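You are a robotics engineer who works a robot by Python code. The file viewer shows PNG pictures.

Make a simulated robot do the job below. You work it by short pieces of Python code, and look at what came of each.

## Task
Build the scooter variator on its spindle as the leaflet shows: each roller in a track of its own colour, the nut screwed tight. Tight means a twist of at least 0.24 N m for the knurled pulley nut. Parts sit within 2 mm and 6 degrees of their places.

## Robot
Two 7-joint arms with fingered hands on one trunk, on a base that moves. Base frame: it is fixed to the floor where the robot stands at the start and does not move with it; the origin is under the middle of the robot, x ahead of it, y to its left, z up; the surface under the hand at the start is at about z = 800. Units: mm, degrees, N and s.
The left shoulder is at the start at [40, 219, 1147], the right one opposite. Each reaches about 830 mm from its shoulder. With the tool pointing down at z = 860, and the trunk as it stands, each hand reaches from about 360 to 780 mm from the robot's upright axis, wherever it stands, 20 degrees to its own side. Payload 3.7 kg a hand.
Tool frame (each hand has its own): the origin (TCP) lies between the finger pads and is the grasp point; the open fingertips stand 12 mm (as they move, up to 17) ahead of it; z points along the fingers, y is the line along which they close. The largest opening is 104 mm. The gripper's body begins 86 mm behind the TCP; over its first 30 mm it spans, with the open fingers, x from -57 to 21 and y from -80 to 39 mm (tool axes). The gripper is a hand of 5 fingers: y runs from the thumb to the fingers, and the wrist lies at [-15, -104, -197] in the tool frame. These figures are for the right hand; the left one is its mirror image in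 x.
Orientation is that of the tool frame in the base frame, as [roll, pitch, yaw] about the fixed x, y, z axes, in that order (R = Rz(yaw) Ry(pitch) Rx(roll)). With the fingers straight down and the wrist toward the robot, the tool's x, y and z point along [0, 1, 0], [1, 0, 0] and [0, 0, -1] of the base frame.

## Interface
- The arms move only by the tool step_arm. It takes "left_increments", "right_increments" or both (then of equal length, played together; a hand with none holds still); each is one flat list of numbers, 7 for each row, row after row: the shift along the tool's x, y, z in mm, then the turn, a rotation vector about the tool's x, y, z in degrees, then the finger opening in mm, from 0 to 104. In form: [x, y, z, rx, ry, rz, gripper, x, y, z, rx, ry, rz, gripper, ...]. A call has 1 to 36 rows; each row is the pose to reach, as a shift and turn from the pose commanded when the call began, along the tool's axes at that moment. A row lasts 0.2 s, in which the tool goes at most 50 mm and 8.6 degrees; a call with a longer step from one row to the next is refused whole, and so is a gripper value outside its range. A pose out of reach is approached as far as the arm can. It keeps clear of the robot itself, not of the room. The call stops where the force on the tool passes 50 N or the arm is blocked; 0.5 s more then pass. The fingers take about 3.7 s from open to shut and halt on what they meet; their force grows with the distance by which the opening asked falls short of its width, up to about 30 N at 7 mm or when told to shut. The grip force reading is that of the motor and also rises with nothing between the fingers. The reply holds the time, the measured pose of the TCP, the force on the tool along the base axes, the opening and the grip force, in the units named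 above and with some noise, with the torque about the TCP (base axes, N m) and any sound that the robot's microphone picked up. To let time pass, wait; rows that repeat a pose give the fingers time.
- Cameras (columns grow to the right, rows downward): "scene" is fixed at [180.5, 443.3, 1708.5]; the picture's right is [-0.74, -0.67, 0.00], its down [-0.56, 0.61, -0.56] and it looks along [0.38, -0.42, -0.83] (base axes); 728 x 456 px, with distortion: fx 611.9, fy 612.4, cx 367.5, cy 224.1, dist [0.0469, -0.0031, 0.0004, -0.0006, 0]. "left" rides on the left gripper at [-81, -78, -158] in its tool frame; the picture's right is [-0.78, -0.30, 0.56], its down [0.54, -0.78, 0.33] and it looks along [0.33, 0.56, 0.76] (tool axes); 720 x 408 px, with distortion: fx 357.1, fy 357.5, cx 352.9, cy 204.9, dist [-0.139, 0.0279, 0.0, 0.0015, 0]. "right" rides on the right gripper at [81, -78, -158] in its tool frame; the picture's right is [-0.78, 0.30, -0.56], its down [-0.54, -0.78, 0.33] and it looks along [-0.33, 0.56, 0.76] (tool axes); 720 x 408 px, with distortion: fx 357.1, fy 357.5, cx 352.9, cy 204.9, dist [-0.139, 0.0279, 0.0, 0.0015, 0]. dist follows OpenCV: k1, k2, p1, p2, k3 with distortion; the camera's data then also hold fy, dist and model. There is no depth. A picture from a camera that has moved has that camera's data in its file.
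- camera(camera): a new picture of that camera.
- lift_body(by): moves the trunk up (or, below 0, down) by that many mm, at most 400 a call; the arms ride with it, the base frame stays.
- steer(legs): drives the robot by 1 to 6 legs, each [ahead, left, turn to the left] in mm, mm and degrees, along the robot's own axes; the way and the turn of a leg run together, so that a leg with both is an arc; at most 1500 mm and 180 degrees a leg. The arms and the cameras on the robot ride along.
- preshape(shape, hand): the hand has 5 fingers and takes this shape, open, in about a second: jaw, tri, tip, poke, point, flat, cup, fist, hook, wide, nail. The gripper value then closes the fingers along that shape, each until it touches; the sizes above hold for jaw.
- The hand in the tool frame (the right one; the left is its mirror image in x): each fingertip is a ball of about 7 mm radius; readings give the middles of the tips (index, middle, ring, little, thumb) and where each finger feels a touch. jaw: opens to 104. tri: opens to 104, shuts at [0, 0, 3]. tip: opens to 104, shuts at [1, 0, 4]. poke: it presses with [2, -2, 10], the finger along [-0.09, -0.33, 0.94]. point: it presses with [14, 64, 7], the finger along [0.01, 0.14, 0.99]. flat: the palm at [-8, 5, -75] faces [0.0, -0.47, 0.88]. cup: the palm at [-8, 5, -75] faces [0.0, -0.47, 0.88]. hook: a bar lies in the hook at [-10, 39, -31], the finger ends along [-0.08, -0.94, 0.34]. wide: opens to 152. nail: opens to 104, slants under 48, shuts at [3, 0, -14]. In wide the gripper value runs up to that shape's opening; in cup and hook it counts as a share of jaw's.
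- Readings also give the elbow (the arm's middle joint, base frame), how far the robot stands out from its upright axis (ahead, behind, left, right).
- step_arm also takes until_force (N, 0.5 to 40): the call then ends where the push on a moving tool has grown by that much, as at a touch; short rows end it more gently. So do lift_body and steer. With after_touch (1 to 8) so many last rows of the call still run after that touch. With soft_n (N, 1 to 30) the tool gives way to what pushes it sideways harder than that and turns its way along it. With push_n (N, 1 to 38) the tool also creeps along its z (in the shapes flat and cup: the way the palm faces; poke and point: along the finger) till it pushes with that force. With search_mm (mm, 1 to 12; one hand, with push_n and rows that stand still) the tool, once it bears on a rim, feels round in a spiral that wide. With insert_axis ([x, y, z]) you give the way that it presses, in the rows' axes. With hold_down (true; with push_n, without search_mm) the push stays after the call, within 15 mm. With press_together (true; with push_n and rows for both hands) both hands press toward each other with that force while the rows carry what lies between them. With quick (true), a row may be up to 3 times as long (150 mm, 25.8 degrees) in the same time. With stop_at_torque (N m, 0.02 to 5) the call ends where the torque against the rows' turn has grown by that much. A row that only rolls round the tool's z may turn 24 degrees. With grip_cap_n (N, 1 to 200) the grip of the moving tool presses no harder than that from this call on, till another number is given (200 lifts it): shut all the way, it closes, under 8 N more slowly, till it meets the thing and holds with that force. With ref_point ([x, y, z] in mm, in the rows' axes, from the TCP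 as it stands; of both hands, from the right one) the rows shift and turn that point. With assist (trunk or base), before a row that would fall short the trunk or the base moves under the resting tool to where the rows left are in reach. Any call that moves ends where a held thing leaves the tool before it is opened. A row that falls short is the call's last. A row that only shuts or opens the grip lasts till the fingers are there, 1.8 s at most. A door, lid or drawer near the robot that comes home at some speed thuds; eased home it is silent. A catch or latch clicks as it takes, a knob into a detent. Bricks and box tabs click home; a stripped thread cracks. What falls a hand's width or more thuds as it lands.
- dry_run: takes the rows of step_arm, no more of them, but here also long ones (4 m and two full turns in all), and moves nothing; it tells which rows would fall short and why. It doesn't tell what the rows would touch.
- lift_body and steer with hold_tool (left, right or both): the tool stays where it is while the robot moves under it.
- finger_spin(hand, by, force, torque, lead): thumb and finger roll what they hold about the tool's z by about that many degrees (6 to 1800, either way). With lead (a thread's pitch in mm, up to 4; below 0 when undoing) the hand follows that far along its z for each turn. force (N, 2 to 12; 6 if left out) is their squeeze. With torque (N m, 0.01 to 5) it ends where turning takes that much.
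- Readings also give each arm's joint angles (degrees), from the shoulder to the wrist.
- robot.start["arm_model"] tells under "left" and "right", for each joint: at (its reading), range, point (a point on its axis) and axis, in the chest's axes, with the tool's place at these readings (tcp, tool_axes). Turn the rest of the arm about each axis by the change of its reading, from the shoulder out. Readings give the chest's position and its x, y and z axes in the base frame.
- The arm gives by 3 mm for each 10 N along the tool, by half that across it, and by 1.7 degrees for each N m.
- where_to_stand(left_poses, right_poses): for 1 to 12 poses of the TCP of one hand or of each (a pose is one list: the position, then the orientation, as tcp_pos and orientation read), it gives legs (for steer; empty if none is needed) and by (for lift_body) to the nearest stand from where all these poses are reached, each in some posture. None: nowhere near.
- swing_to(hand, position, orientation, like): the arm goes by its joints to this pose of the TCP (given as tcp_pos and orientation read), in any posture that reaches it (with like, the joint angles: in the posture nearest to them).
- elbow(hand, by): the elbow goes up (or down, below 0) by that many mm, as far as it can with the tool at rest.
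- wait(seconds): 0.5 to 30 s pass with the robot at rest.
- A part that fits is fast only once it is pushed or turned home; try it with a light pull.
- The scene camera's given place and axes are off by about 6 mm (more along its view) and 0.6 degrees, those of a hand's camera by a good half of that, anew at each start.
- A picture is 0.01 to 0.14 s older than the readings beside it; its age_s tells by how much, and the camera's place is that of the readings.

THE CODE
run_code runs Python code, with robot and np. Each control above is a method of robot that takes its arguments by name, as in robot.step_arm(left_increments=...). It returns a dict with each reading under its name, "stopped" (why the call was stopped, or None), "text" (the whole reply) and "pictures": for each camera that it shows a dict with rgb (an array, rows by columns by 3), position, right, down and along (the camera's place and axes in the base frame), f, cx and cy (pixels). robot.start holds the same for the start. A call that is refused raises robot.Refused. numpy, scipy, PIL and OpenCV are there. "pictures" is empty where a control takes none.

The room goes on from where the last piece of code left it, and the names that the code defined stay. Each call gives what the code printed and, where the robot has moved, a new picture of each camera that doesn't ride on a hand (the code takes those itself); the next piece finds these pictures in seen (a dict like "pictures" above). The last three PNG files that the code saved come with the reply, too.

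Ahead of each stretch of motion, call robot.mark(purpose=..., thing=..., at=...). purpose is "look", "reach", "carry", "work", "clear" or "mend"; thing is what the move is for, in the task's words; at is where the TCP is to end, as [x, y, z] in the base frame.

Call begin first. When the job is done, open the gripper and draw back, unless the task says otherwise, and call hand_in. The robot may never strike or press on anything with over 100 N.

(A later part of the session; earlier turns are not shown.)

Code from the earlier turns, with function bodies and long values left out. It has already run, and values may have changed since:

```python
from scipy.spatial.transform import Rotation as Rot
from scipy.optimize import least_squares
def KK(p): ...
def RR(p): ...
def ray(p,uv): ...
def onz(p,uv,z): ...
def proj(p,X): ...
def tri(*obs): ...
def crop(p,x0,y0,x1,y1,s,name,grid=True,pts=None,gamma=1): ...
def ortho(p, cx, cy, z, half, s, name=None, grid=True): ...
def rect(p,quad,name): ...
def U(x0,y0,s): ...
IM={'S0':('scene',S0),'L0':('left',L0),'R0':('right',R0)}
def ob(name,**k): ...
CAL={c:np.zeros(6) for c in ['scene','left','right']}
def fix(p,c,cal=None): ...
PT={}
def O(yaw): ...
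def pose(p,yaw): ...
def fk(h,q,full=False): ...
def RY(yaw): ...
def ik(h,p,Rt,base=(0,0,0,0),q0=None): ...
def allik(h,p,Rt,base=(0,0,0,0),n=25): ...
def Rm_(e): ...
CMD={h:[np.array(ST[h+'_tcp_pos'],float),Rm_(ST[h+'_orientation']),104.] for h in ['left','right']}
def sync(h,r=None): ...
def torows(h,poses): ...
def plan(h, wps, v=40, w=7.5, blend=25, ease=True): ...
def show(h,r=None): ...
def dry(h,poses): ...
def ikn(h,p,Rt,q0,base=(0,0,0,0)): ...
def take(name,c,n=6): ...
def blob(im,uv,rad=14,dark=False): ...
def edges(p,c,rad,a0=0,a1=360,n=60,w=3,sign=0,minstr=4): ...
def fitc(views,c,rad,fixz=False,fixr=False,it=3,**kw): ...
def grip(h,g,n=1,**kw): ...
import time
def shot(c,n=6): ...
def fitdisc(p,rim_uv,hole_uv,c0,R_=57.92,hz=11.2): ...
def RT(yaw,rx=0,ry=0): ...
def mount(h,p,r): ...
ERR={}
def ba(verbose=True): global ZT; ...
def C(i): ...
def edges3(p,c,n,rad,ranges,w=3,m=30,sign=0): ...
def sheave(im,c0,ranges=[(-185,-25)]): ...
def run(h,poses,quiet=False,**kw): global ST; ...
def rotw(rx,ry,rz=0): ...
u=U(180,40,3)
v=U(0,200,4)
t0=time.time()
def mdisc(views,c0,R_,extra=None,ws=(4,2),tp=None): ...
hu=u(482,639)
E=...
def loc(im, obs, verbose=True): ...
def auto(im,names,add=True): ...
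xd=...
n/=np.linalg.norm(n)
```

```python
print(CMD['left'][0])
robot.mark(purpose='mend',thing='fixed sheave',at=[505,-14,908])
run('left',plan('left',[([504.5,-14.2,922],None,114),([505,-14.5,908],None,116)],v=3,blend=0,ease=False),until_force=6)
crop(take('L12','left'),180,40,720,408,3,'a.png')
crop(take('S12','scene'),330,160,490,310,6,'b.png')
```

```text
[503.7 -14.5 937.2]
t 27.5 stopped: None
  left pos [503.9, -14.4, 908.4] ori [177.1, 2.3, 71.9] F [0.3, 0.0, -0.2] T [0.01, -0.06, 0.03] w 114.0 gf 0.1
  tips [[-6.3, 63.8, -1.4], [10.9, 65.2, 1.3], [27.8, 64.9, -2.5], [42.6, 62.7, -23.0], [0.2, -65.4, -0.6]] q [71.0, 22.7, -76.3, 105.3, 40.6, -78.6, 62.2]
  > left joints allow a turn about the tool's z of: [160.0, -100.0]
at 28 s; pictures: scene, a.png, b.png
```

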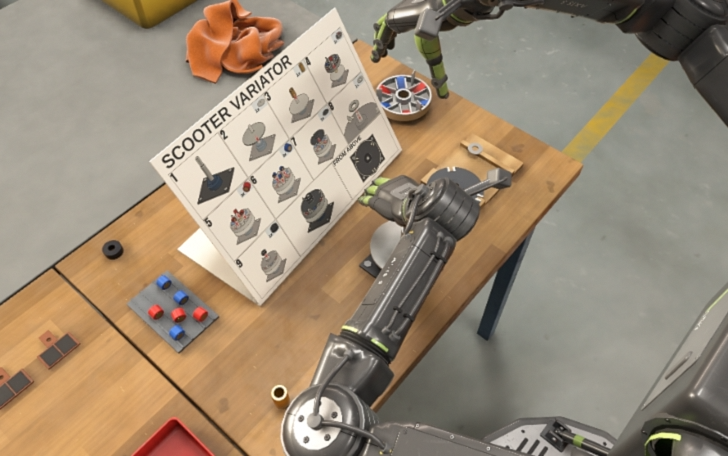

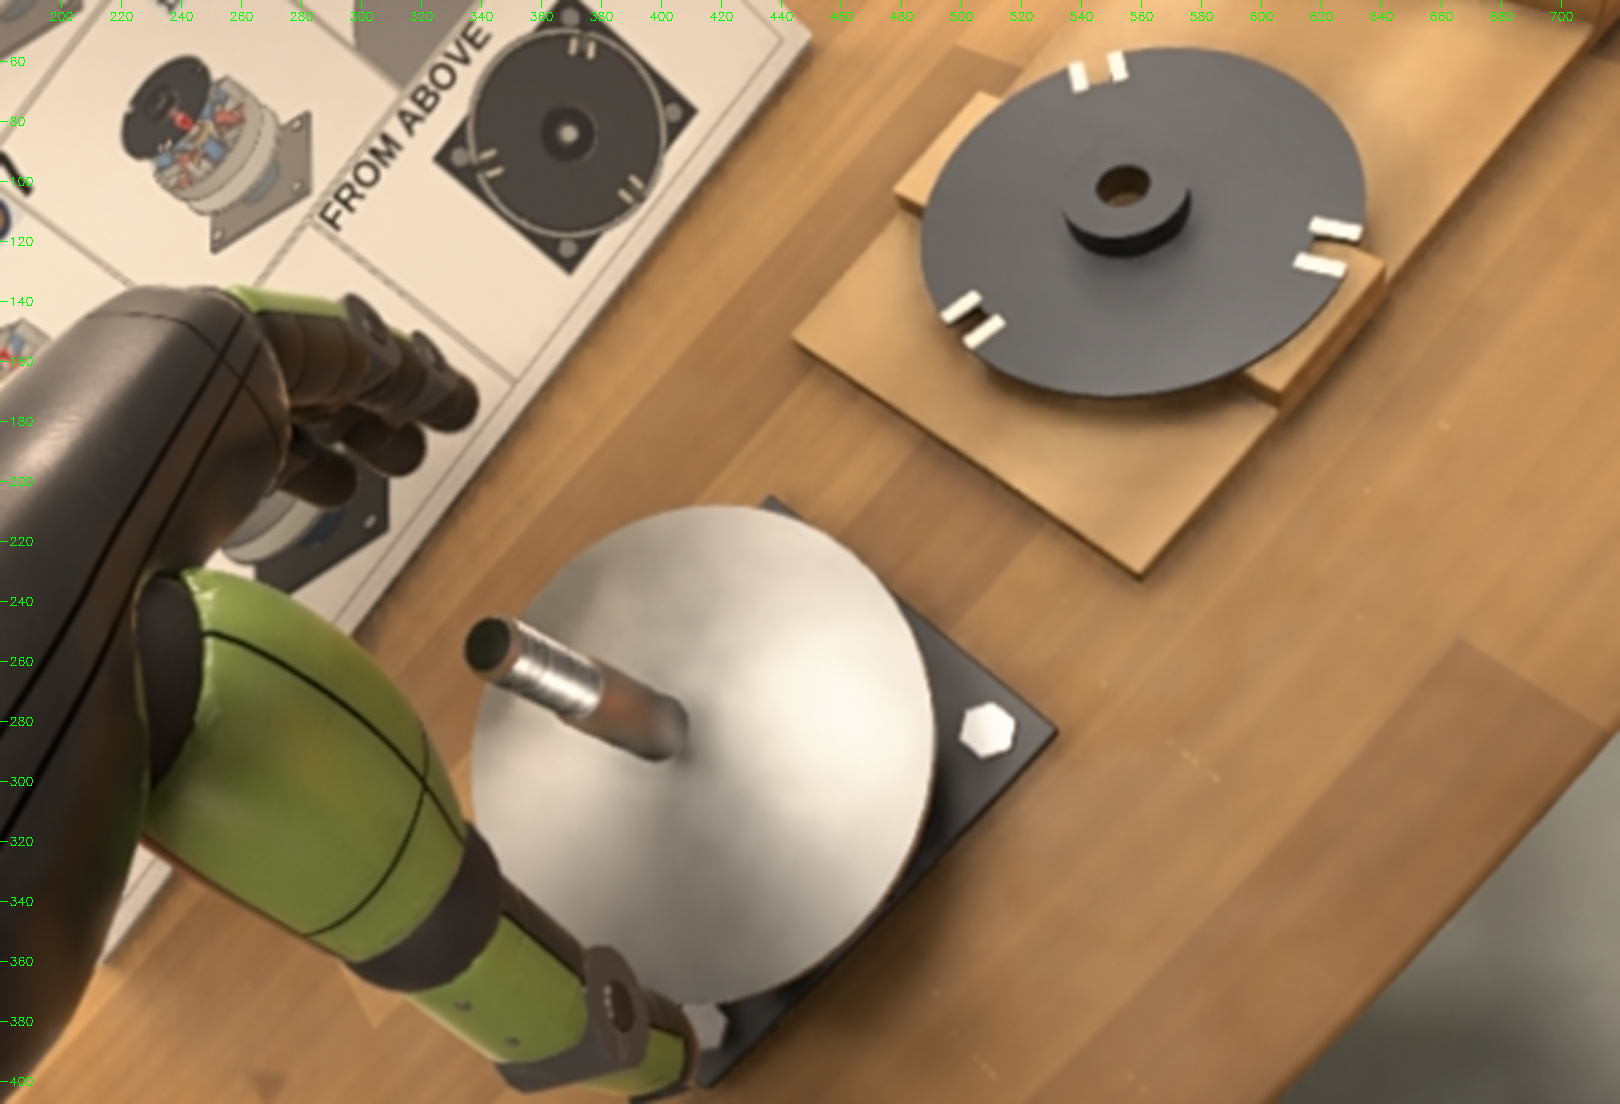

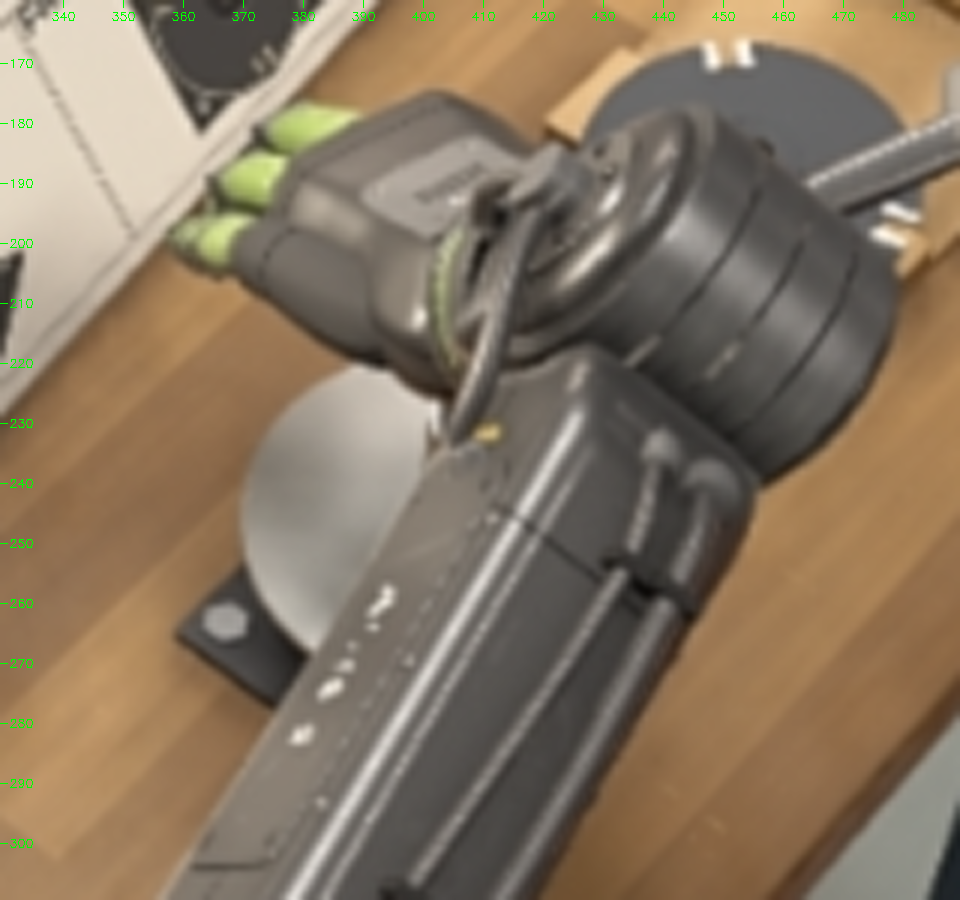

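```python
auto('L12',['b3','g1','g2','g3','g4']);ob('sp_top',L12=u(488,644));ob('plate',L12=u(1123,186));ob('board1',L12=u(792,335))
take('R12','right');auto('R12',['g1','g2','g3','g4'],False)
xd,E=mdisc([('L12',[(-175,-60),(40,90)],-1),('S12',[(10,110)],0)],[506.9,-16.9,842.5],57.92)
robot.mark(purpose='reach',thing='sleeve',at=[483,294,826])
run('left',plan('left',[([500,60,925],RY(76),104),([483,294.6,880],RY(85),104)],v=45,blend=40))
ST=robot.preshape(shape='tri',hand='left');CMD['left'][2]=104;show('left')
crop(take('L13','left'),180,0,720,408,3,'a.png')
crop(take('S13','scene'),330,160,490,310,6,'b.png')
```

```text
L12 err [-0.35, -0.61, 0.42, -0.04, 0.04, 0.02] res {'b3': [-0.2, -0.1], 'g1': [0.1, 0.0], 'g2': [0.2, 0.0], 'g3': [-0.1, 0.1], 'g4': [-0.1, -0.1]}
R12 err [-0.62, -0.05, 0.13, 0.0, 0.07, -0.06] res {'g1': [0.1, -0.1], 'g2': [0.1, -0.1], 'g3': [-0.6, 0.5], 'g4': [0.1, -0.2]}
disc [506.4 -16.7 844.4] tilt [0.7 0.8] mad 0.12 [77, 36]
t 30.5 stopped: None
  left pos [480.1, 294.3, 879.0] ori [-180.0, 0.5, 84.7] F [0.0, -0.7, 0.5] T [-0.01, 0.02, 0.03] w 102.6 gf 0.1
  tips [[-5.7, 56.1, 3.7], [10.8, 59.1, 4.0], [26.8, 60.0, 0.0], [43.6, 57.1, -19.4], [0.0, -59.5, 1.5]] q [61.1, 70.1, -69.5, 116.2, 52.5, -60.1, 46.8]
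  > left joints allow a turn about the tool's z of: [200.0, -130.0]
t 31.4 stopped: None
  left pos [480.3, 294.5, 878.5] ori [-179.9, 0.5, 84.8] F [-0.4, 0.5, 0.0] T [-0.02, -0.04, 0.0] w 103.8 gf 0.0
  tips [[-8.2, 59.0, 3.3], [8.7, 59.1, 3.8], [26.6, -7.0, -51.7], [36.5, -9.5, -57.0], [0.0, -59.5, 1.5]] q [61.1, 70.1, -69.6, 116.1, 52.5, -60.1, 46.8]
at 31 s; pictures: scene, a.png, b.png
```

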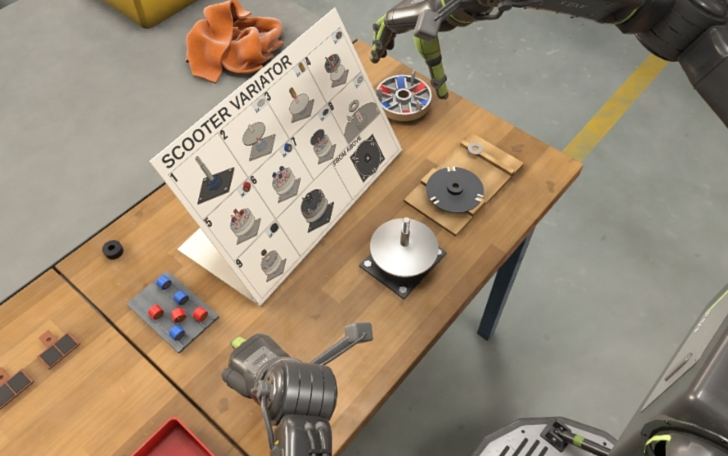

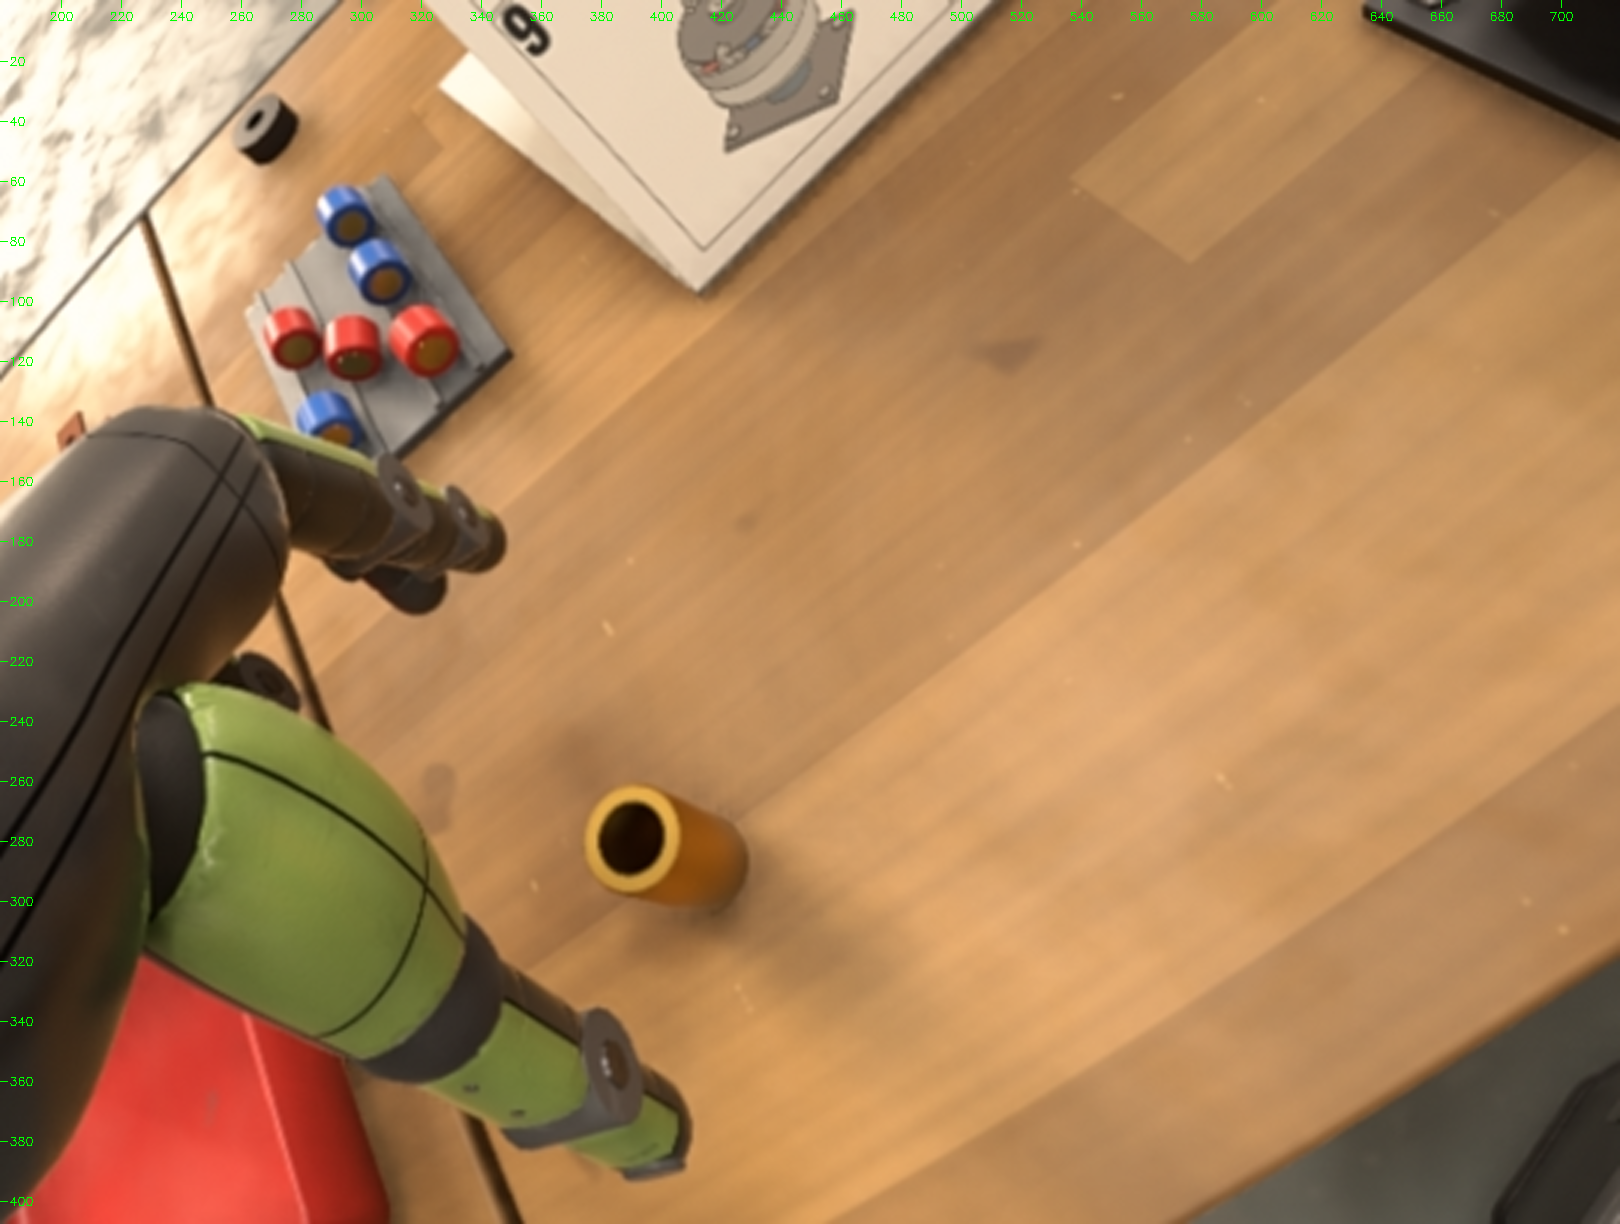

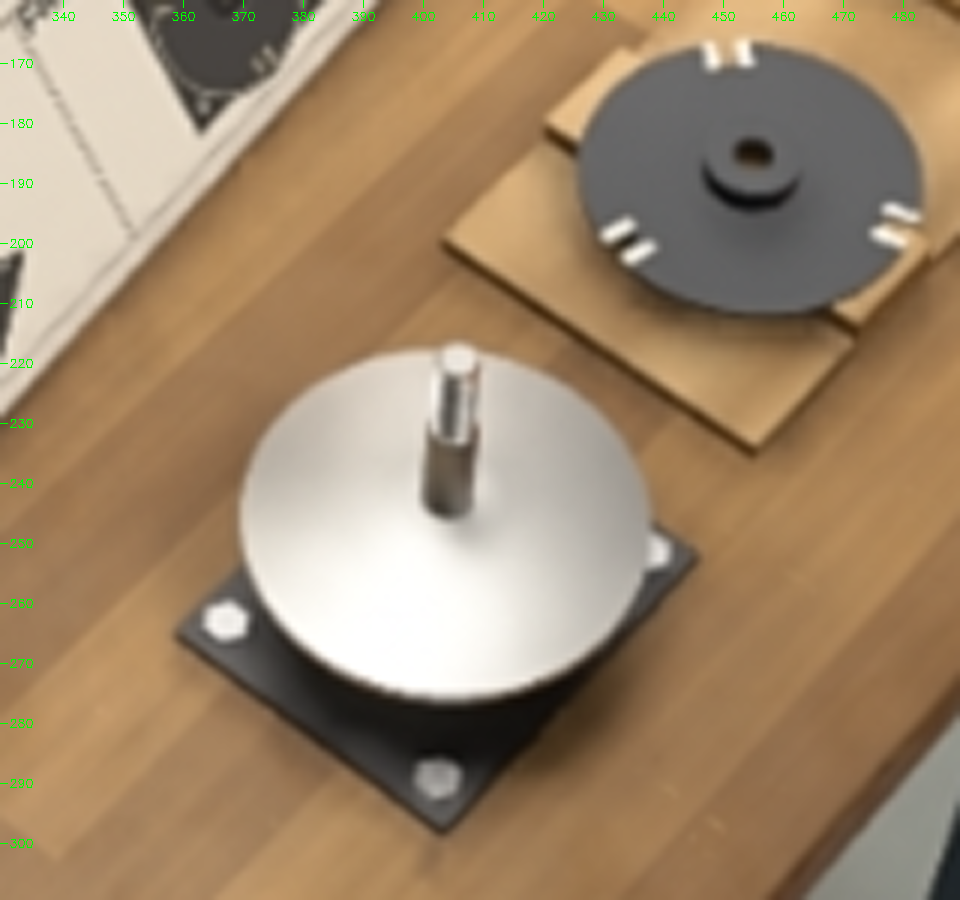

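```python
u=U(180,0,3)
ob('sleeve',L13=u(632,838));ob('t_s1',L13=u(608,628));ob('t_s2',L13=u(534,885));ob('t_s3',L13=u(1117,96));ob('nut',L13=u(256,120));ob('m1',L13=u(511,352));ob('leafL',L13=u(698,292));ob('foot',L13=u(438,86))
take('R13','right');auto('R13',['g1','g2','g3','g4'])
ba(['sp_top','sleeve','nut','m1','m2','m3','m4'])
xd,E=mdisc([('L12',[(-175,-60),(40,90)],-1),('S13',[(0,120),(120,240),(240,360)],-1),('R13',[(0,120),(120,240),(240,360)],-1)],[506.9,-16.9,842.5],58.1)
def orth(M): a,_,b=np.linalg.svd(M); return a@b
MR={'left':orth(np.array([[-0.776,-0.297,0.556],[0.535,-0.777,0.332],[0.333,0.556,0.762]])),'right':orth(np.array([[-0.776,0.297,-0.556],[-0.535,-0.777,0.332],[-0.333,0.556,0.762]]))}
MP={'left':np.array([-81.2,-78.3,-158.2]),'right':np.array([81.2,-78.3,-158.2])}
def tcp_from(im):
    c,p=IM[im]; q=fix(p,c,{c:ERR.get(im,np.zeros(6))}); Rt=RR(q).T@MR[c]
    return q['position']-Rt@MP[c],Rt
def eul(Rt): return np.round(Rot.from_matrix(Rt).as_euler('xyz',degrees=True),2)
def resync(h,im=None,gain=.7):
    ps=[np.array(ST[h+'_tcp_pos'])];Rs=[Rm_(ST[h+'_orientation'])]
    if im:
        p,Rt=tcp_from(im); k=3 if im in ERR else 1; ps+=[p]*k;Rs+=[Rt]
    pm=np.mean(ps,0); print('resync',CMD[h][0],'->',pm)
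    CMD[h][0]=CMD[h][0]+gain*(pm-CMD[h][0]); CMD[h][1]=orth(CMD[h][1]*(1-gain)+gain*np.mean(Rs,0))
resync('left','L13',1)
x2,_=fitc([(C('L13'),)],PT['sleeve'],7.5,w=1.5,fixz=True)
x2,_=fitc([(C('L13'),)],PT['sleeve'],11.5,w=1.5,fixz=True)
```

```text
R13 err [0.11, -0.28, 0.31, -0.04, -0.02, -0.01] res {'g1': [0.1, 0.0], 'g2': [0.1, -0.1], 'g3': [-0.2, 0.1], 'g4': [0.0, -0.1]}
scene [6.16, -2.41, -0.71, -0.47, -0.15, -0.45] [2.16, 2.18, 2.21, 0.11, 0.11, 0.11]
left [-0.18, -0.22, -1.12, 0.07, -0.14, -0.39] [1.44, 1.4, 1.84, 0.1, 0.09, 0.09]
right [-2.72, -2.73, 1.1, -0.15, -0.13, 0.03] [1.47, 1.54, 1.83, 0.09, 0.08, 0.1]
table 799.6 2.0
m1 [659.8 267.2 802.4] [2.  1.7 2.2]
m2 [657.8 350.  803. ] [2.2 1.8 2.6]
m3 [789.3 353.  804.9] [2.6 1.9 2.8]
m4 [789.8 270.2 806.4] [2.6 1.9 2.8]
nut [894.8 306.6 812.2] [2.6 2.  2.3]
sleeve [482.5 294.7 836.5] [1.7 1.6 2. ]
sp_top [506.7 -16.7 920.7] [1.7 1.5 1.8]
L0 [('board1', array([-0. , -0.8]))]
disc [506.7 -16.6 843.4] tilt [0.7 0.4] mad 0.23 [77, 118, 98]
resync [483.  294.6 880. ] -> [479.7 294.6 878.7]
circle [482.51, 294.91, 836.52, 7.92] mad 0.03 [60]
circle [482.5, 294.84, 836.52, 11.24] mad 0.08 [60]
at 31 s; pictures: none, as the robot has not moved
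```

```python
run('left',plan('left',[([482.5,294.8,850],RY(85),72),([482.5,294.8,828],RY(85),50)],v=7,blend=5),until_force=5)
take('L14','left'); uv=proj(C('L14'),PT['sleeve']); b=blob('L14',uv,17,True); print(uv,b)
if not ST['stopped'] and np.linalg.norm(uv-b)<7:
    grip('left',0,2,grip_cap_n=10)
crop(take('L15','left'),180,100,540,408,4,'a.png')
```

```text
t 34.1 stopped: None
  left pos [484.0, 296.4, 829.8] ori [-179.9, -0.4, 85.1] F [0.4, 0.1, 0.0] T [-0.01, 0.0, 0.0] w 47.8 gf 0.0
  tips [[-8.1, 31.6, 3.5], [9.4, 30.6, 4.4], [24.8, -7.0, -56.2], [35.7, -6.9, -61.8], [0.0, -31.1, 2.9]] q [57.2, 67.6, -73.6, 112.5, 45.2, -55.1, 50.3]
  > left joints allow a turn about the tool's z of: [190.0, -130.0]
[350.9 270.9] [348.2 270.4]
t 36.4 stopped: None
  left pos [483.9, 296.5, 830.1] ori [-179.9, -0.4, 85.1] F [-0.6, 0.6, 0.0] T [0.0, 0.02, 0.02] w 14.2 gf 6.6
  tips [[-10.4, 12.7, 4.7], [9.3, 13.7, 2.1], [24.8, -6.9, -61.7], [36.0, -8.4, -66.8], [0.5, -18.5, 2.8]] q [57.2, 67.6, -73.6, 112.5, 45.2, -55.1, 50.3]
  > left_mean force: [-0.1, -0.03, 0.01]
  > left_touch: [[-6.9, 7.4, 3.6], [7.0, 7.6, 2.5], -, -, [0.2, -13.3, 3.1]]
  > right_mean force: [0.07, -0.27, -0.02]
  > left joints allow a turn about the tool's z of: [190.0, -130.0]
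at 36 s; pictures: scene, a.png
```

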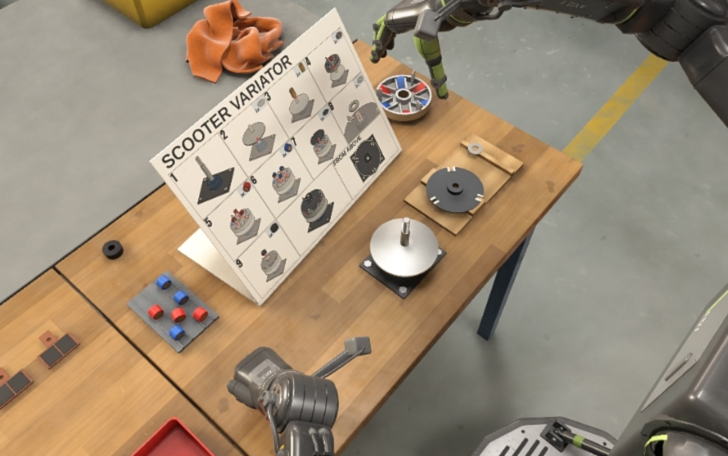

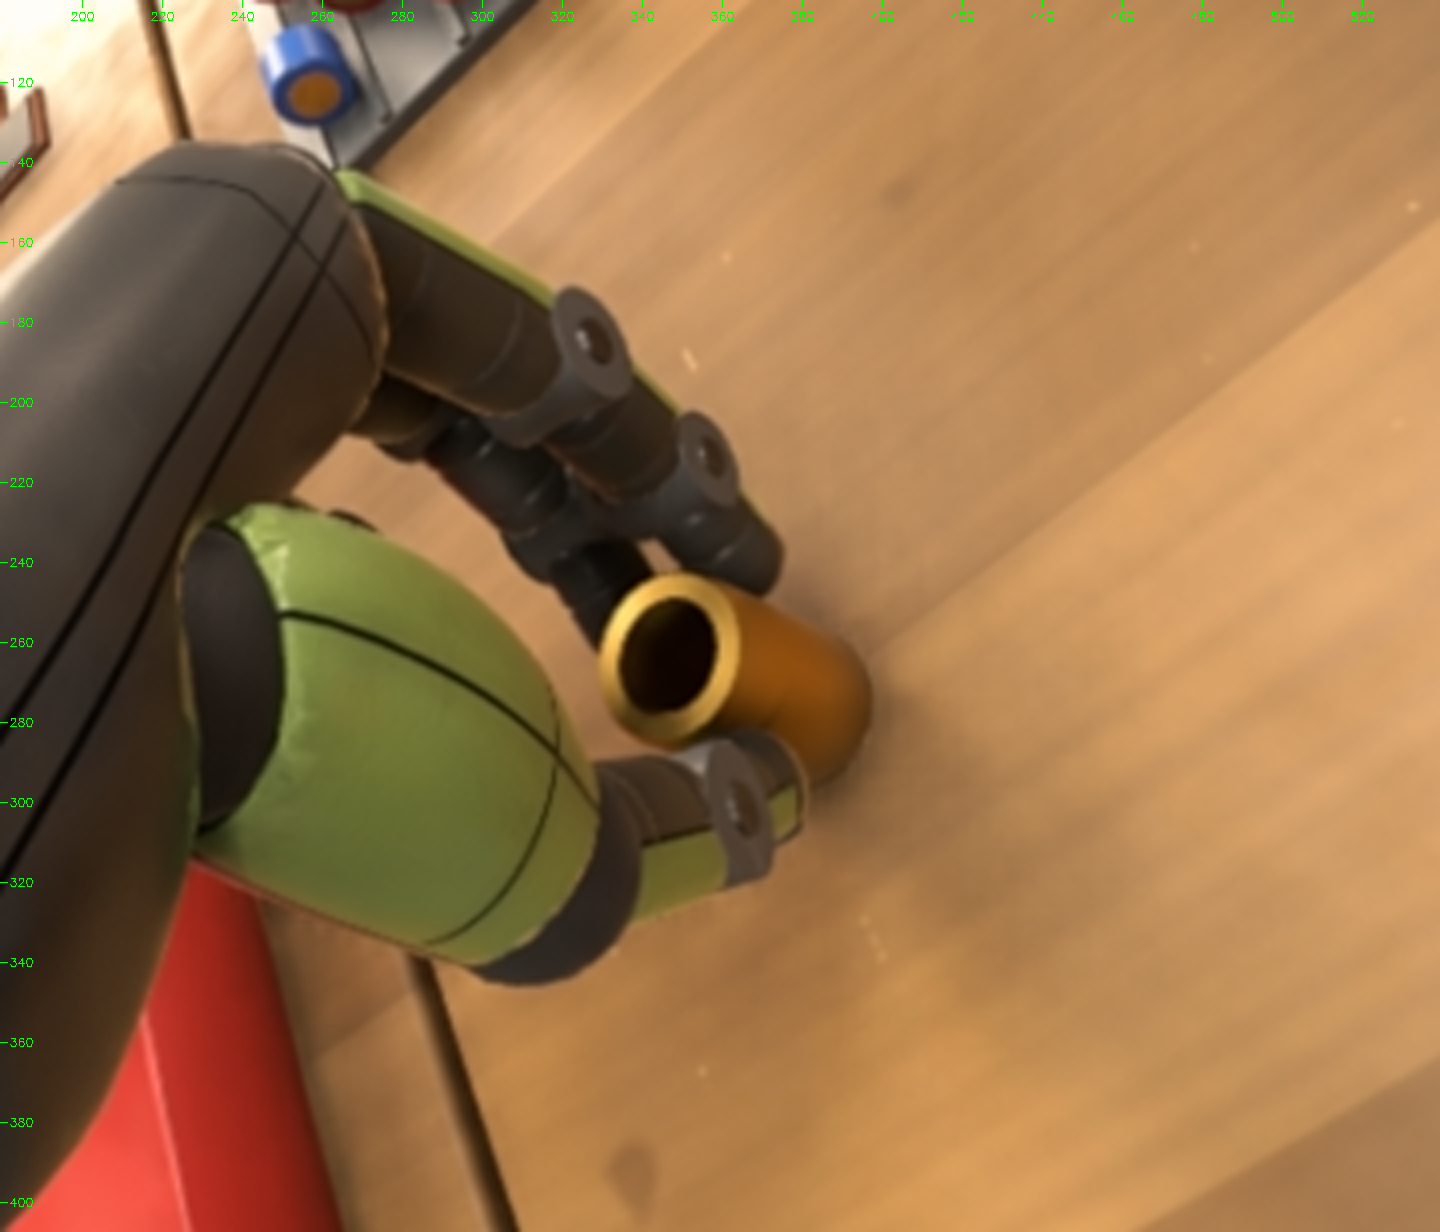

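```python
def toolcam(c):
    p=dict(IM['L0' if c=='left' else 'R0'][1]); p['position']=MP[c]; p['right'],p['down'],p['along']=MR[c]
    return fix(p,c)
b=blob('L15',(346.5,263),17,True);print(b,onz(toolcam('left'),b,-6.5))
resync('left','L15',.6)
robot.mark(purpose='carry',thing='sleeve',at=[507,-17,884])
run('left',plan('left',[([484,294,865],RY(85),None),([500,90,964],RY(74),None),([507.7,-16.8,960],RY(70),None)],v=36,blend=40))
crop(take('L16','left'),250,180,500,360,6,'a.png')
crop(take('S16','scene'),360,170,450,260,10,'b.png')
crop(take('R16','right'),0,200,360,408,4,'c.png')
```

```text
[346.5 264.1] [ 0.8  2.7 -6.5]
resync [482.5 294.8 828. ] -> [484.5 295.9 829.8]
t 39.4 stopped: None
  left pos [510.0, -19.6, 959.4] ori [-179.9, -0.2, 70.1] F [-0.5, -0.4, -0.6] T [-0.03, -0.02, -0.02] w 12.2 gf 10.1
  tips [[-8.5, 13.3, 4.9], [8.8, 12.8, 3.9], [25.2, -4.2, -65.4], [36.8, -6.5, -71.0], [-0.7, -17.5, 2.9]] q [78.3, 19.2, -73.8, 101.3, 49.7, -84.3, 57.0]
  > left_touch: [[-7.7, 9.4, 5.3], [7.5, 7.7, 4.1], -, -, [0.0, -13.2, 3.0]]
  > left joints allow a turn about the tool's z of: [140.0, -90.0]
at 39 s; pictures: scene, a.png, b.png, c.png
```

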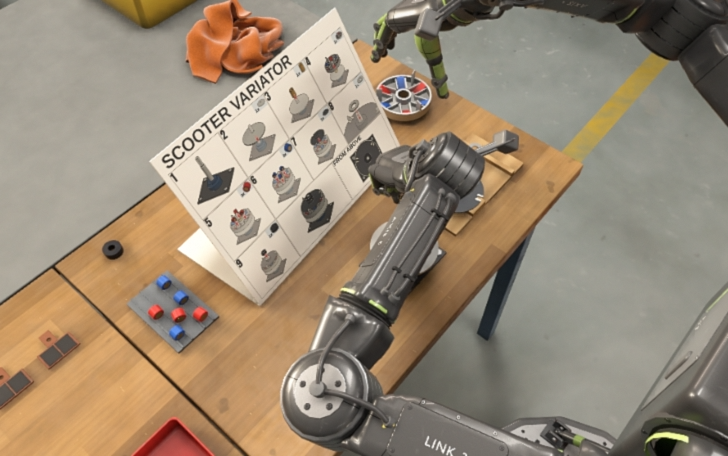

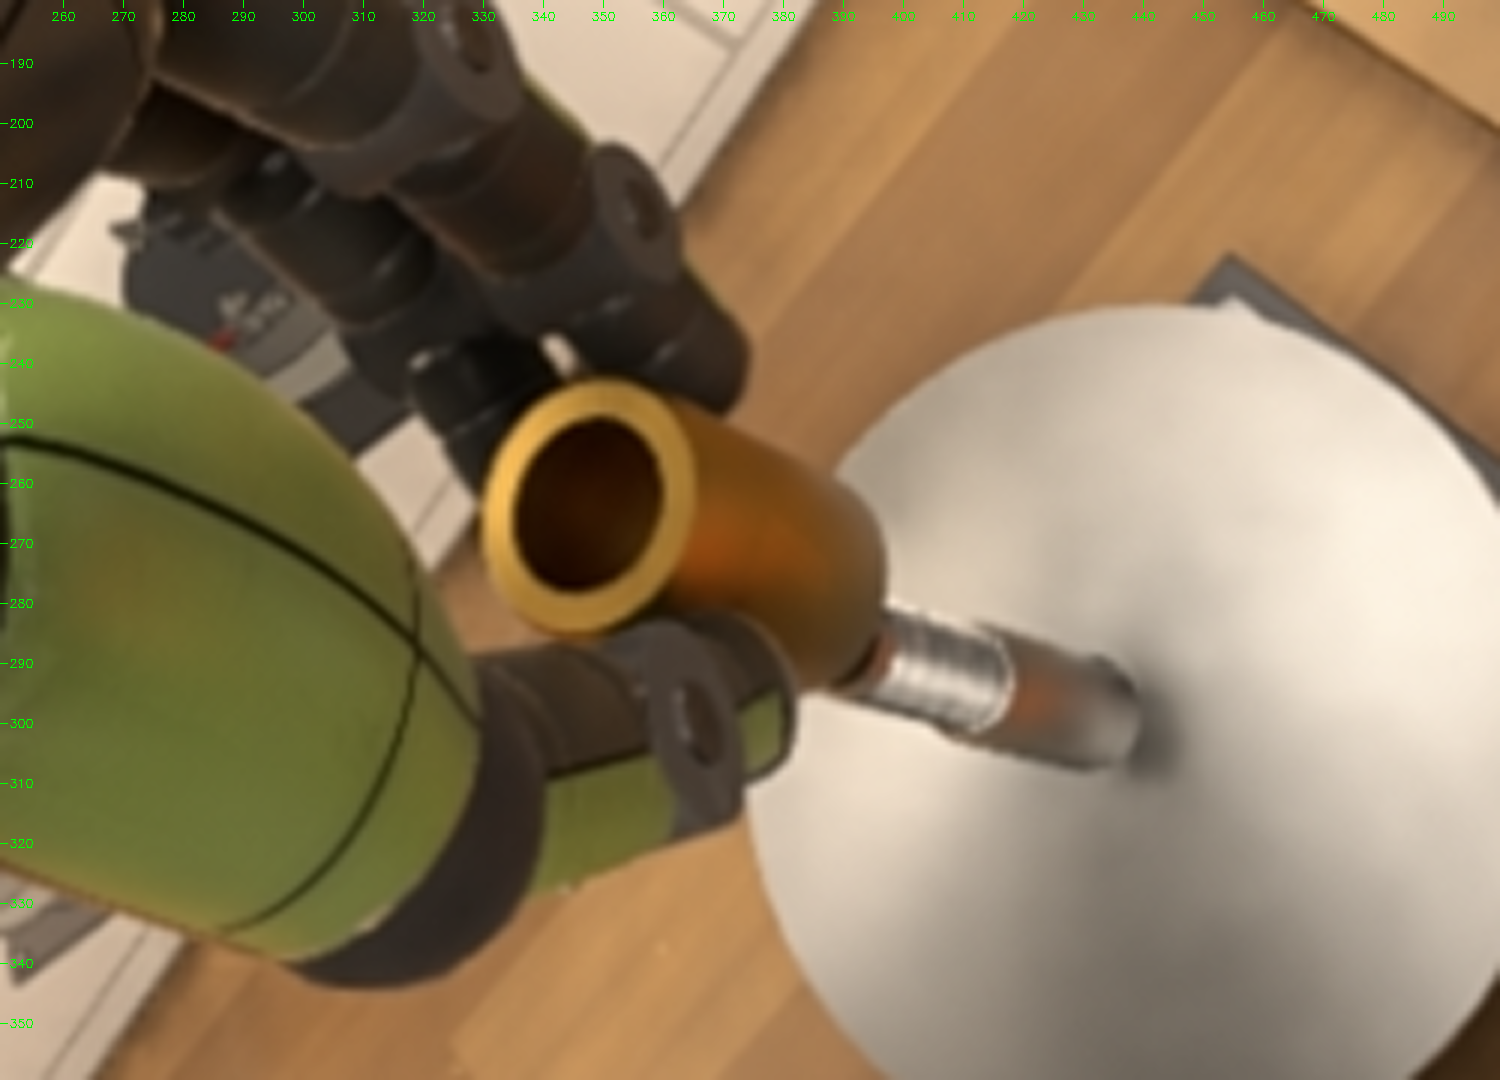

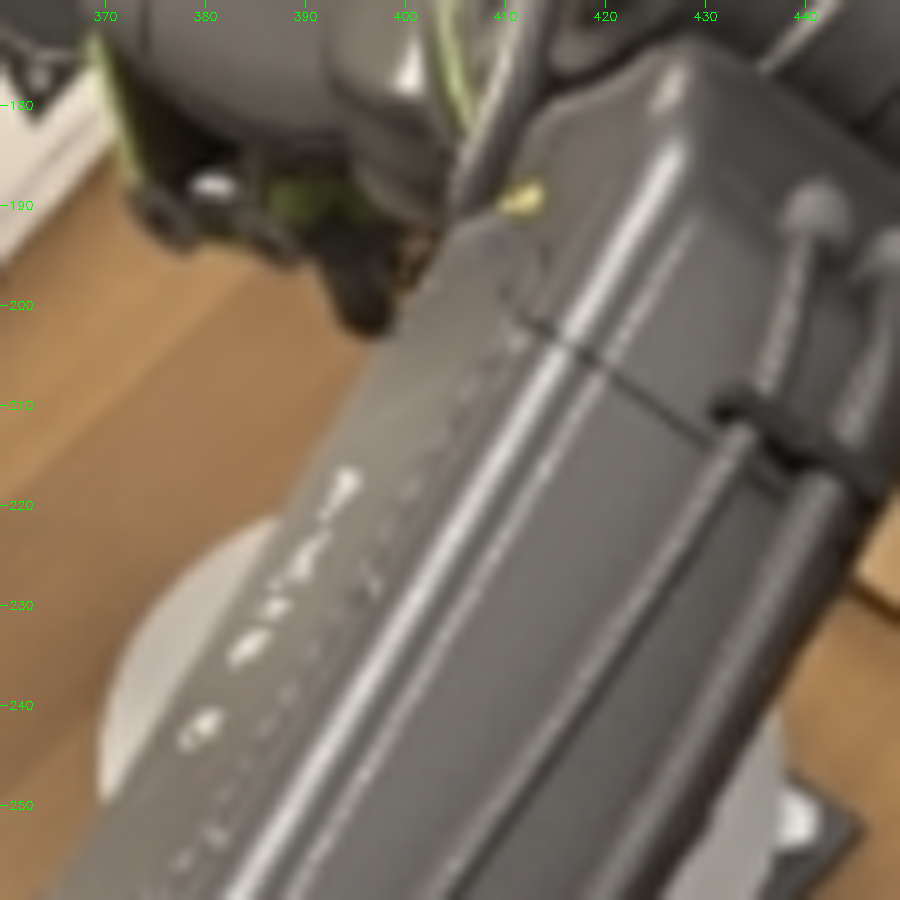

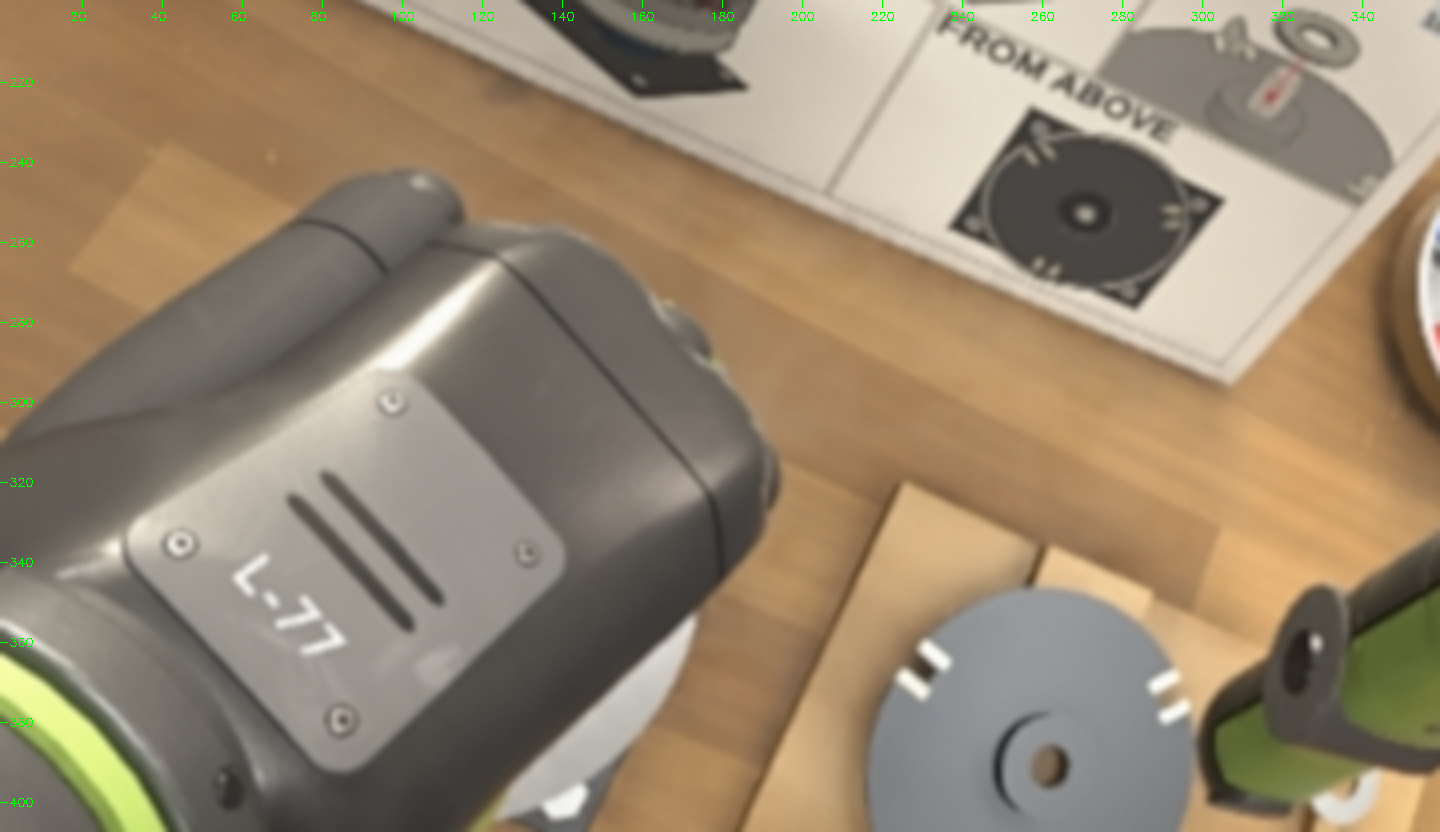

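```python
auto('L16',['b2','b3','g1','g2','g3','g4'])
def cyl(p,circles,c0,n0=(0,0),ws=(2,1.2),prior=None):
    # circles: (dz, r, ranges, sign)
    x=np.r_[c0,n0].astype(float)
    for w in ws:
        n=np.r_[x[3:],1];n/=np.linalg.norm(n)
        E=[edges3(p,x[:3]+dz*n,n,r_,rg,w,20,sg) for dz,r_,rg,sg in circles]
        def f(x):
            n=np.r_[x[3:],1];n/=np.linalg.norm(n); out=[]
            for (dz,r_,_,_),e in zip(circles,E):
                if not len(e): continue
                c=x[:3]+dz*n; d=ray(p,e); t=((c-p['position'])@n)/(d@n); out.append(np.linalg.norm(p['position']+d*t[:,None]-c,axis=1)-r_)
            if prior: out.append(prior(x[:3],n))
            return np.concatenate(out)
        so=least_squares(f,x,loss='soft_l1',f_scale=.2);x=so.x
    print('cyl',x[:3],'tilt',np.degrees(x[3:]),'mad %.2f'%np.median(np.abs(so.fun)),[len(e) for e in E]); return x,np.vstack(E)
c0=onz(C('L16'),(347.5,263.5),967);print(c0,tcp_from('L16')[0])
xs,E=cyl(C('L16'),[(0,7.92,[(0,170),(180,350)],1),(0,11.25,[(0,170),(180,350)],-1),(-37,11.25,[(-180,-80)],1)],c0,ws=(2.5,1.2))
n=np.r_[xs[3:],1];print('bottom',xs[:3]-37*n)
crop(IM['L16'][1],310,220,450,320,10,'a.png',pts=np.r_[E,[proj(C('L16'),PT['sp_top']+[6*np.cos(a),6*np.sin(a),dz]) for a in np.arange(0,6.3,.3) for dz in(-1,-25)]])
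```

```text
L16 err [-0.12, 0.23, 0.6, -0.05, 0.0, -0.07] res {'b2': [-0.2, -0.7], 'b3': [0.1, 0.5], 'g1': [0.0, 0.1], 'g2': [0.1, 0.1], 'g3': [-0.0, -0.2], 'g4': [-0.1, 0.1]}
[510.3 -21.1 967. ] [508.4 -20.  959.7]
cyl [509.7 -21.3 968.2] tilt [ 0.8 -1.9] mad 0.07 [40, 39, 20]
bottom [509.2 -20.1 931.2]
at 39 s; pictures: a.png
```

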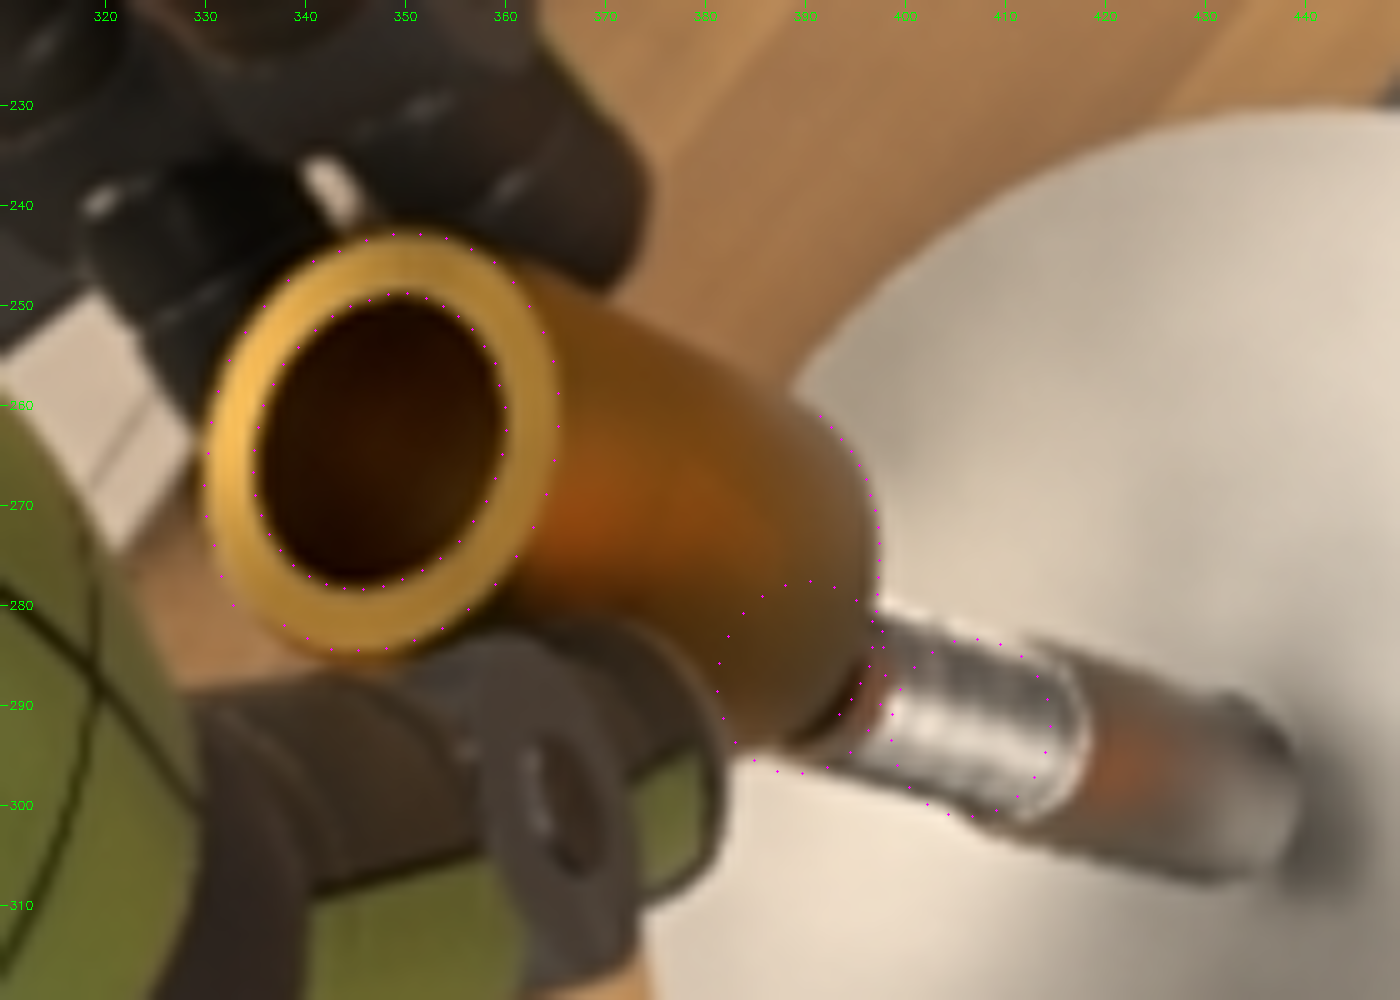

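```python
def rel(h,*ds,R=None,g=None,**kw):
    p=CMD[h][0]; return plan(h,[(p+np.array(d,float),R,g) for d in ds],**kw)
run('left',rel('left',[-2.5,3.7,-6],v=4,ease=False))
take('L17','left');auto('L17',['b3','g1','g2','g3','g4'])
SLV=[(0,7.92,[(0,170),(180,350)],1),(0,11.25,[(0,170),(180,350)],-1),(-37,11.25,[(-180,-80)],1)]
c0=onz(C('L17'),(347.5,263.5),962)
xs,E=cyl(C('L17'),SLV,c0,xs[3:],ws=(2,1.2));bt=xs[:3]-37*np.r_[xs[3:],1];d=PT['sp_top']-bt;print('bottom',bt,d)
if np.linalg.norm(d[:2])<2.5:
    run('left',rel('left',[d[0]*.7,d[1]*.7,-3],[d[0]*.7,d[1]*.7,-74],v=5,blend=0,ease=False),until_force=4)
crop(take('L18','left'),250,180,500,360,6,'a.png')
```

```text
t 41.0 stopped: None
  left pos [506.7, -13.3, 953.3] ori [179.9, -0.1, 70.1] F [0.5, -0.2, -0.9] T [0.01, -0.03, 0.0] w 12.2 gf 10.0
  tips [[-8.5, 13.3, 4.9], [8.8, 12.8, 3.9], [25.2, -4.2, -65.4], [36.8, -6.5, -71.0], [-0.7, -17.5, 2.9]] q [77.3, 20.7, -74.0, 102.9, 48.9, -83.7, 57.3]
  > left_touch: [[-6.0, 8.8, 5.0], [7.5, 7.8, 3.2], -, -, [-0.3, -13.1, 2.8]]
  > left joints allow a turn about the tool's z of: [140.0, -90.0]
L17 err [-0.3, 0.46, -0.31, -0.01, -0.01, -0.08] res {'b3': [-0.2, 0.1], 'g1': [0.1, -0.0], 'g2': [0.0, 0.0], 'g3': [0.1, -0.2], 'g4': [0.0, 0.1]}
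cyl [507.  -13.9 960.7] tilt [-0.4 -1.1] mad 0.08 [40, 39, 19]
bottom [507.2 -13.2 923.7] [-0.5 -3.5 -3. ]
at 41 s; pictures: scene, a.png
```

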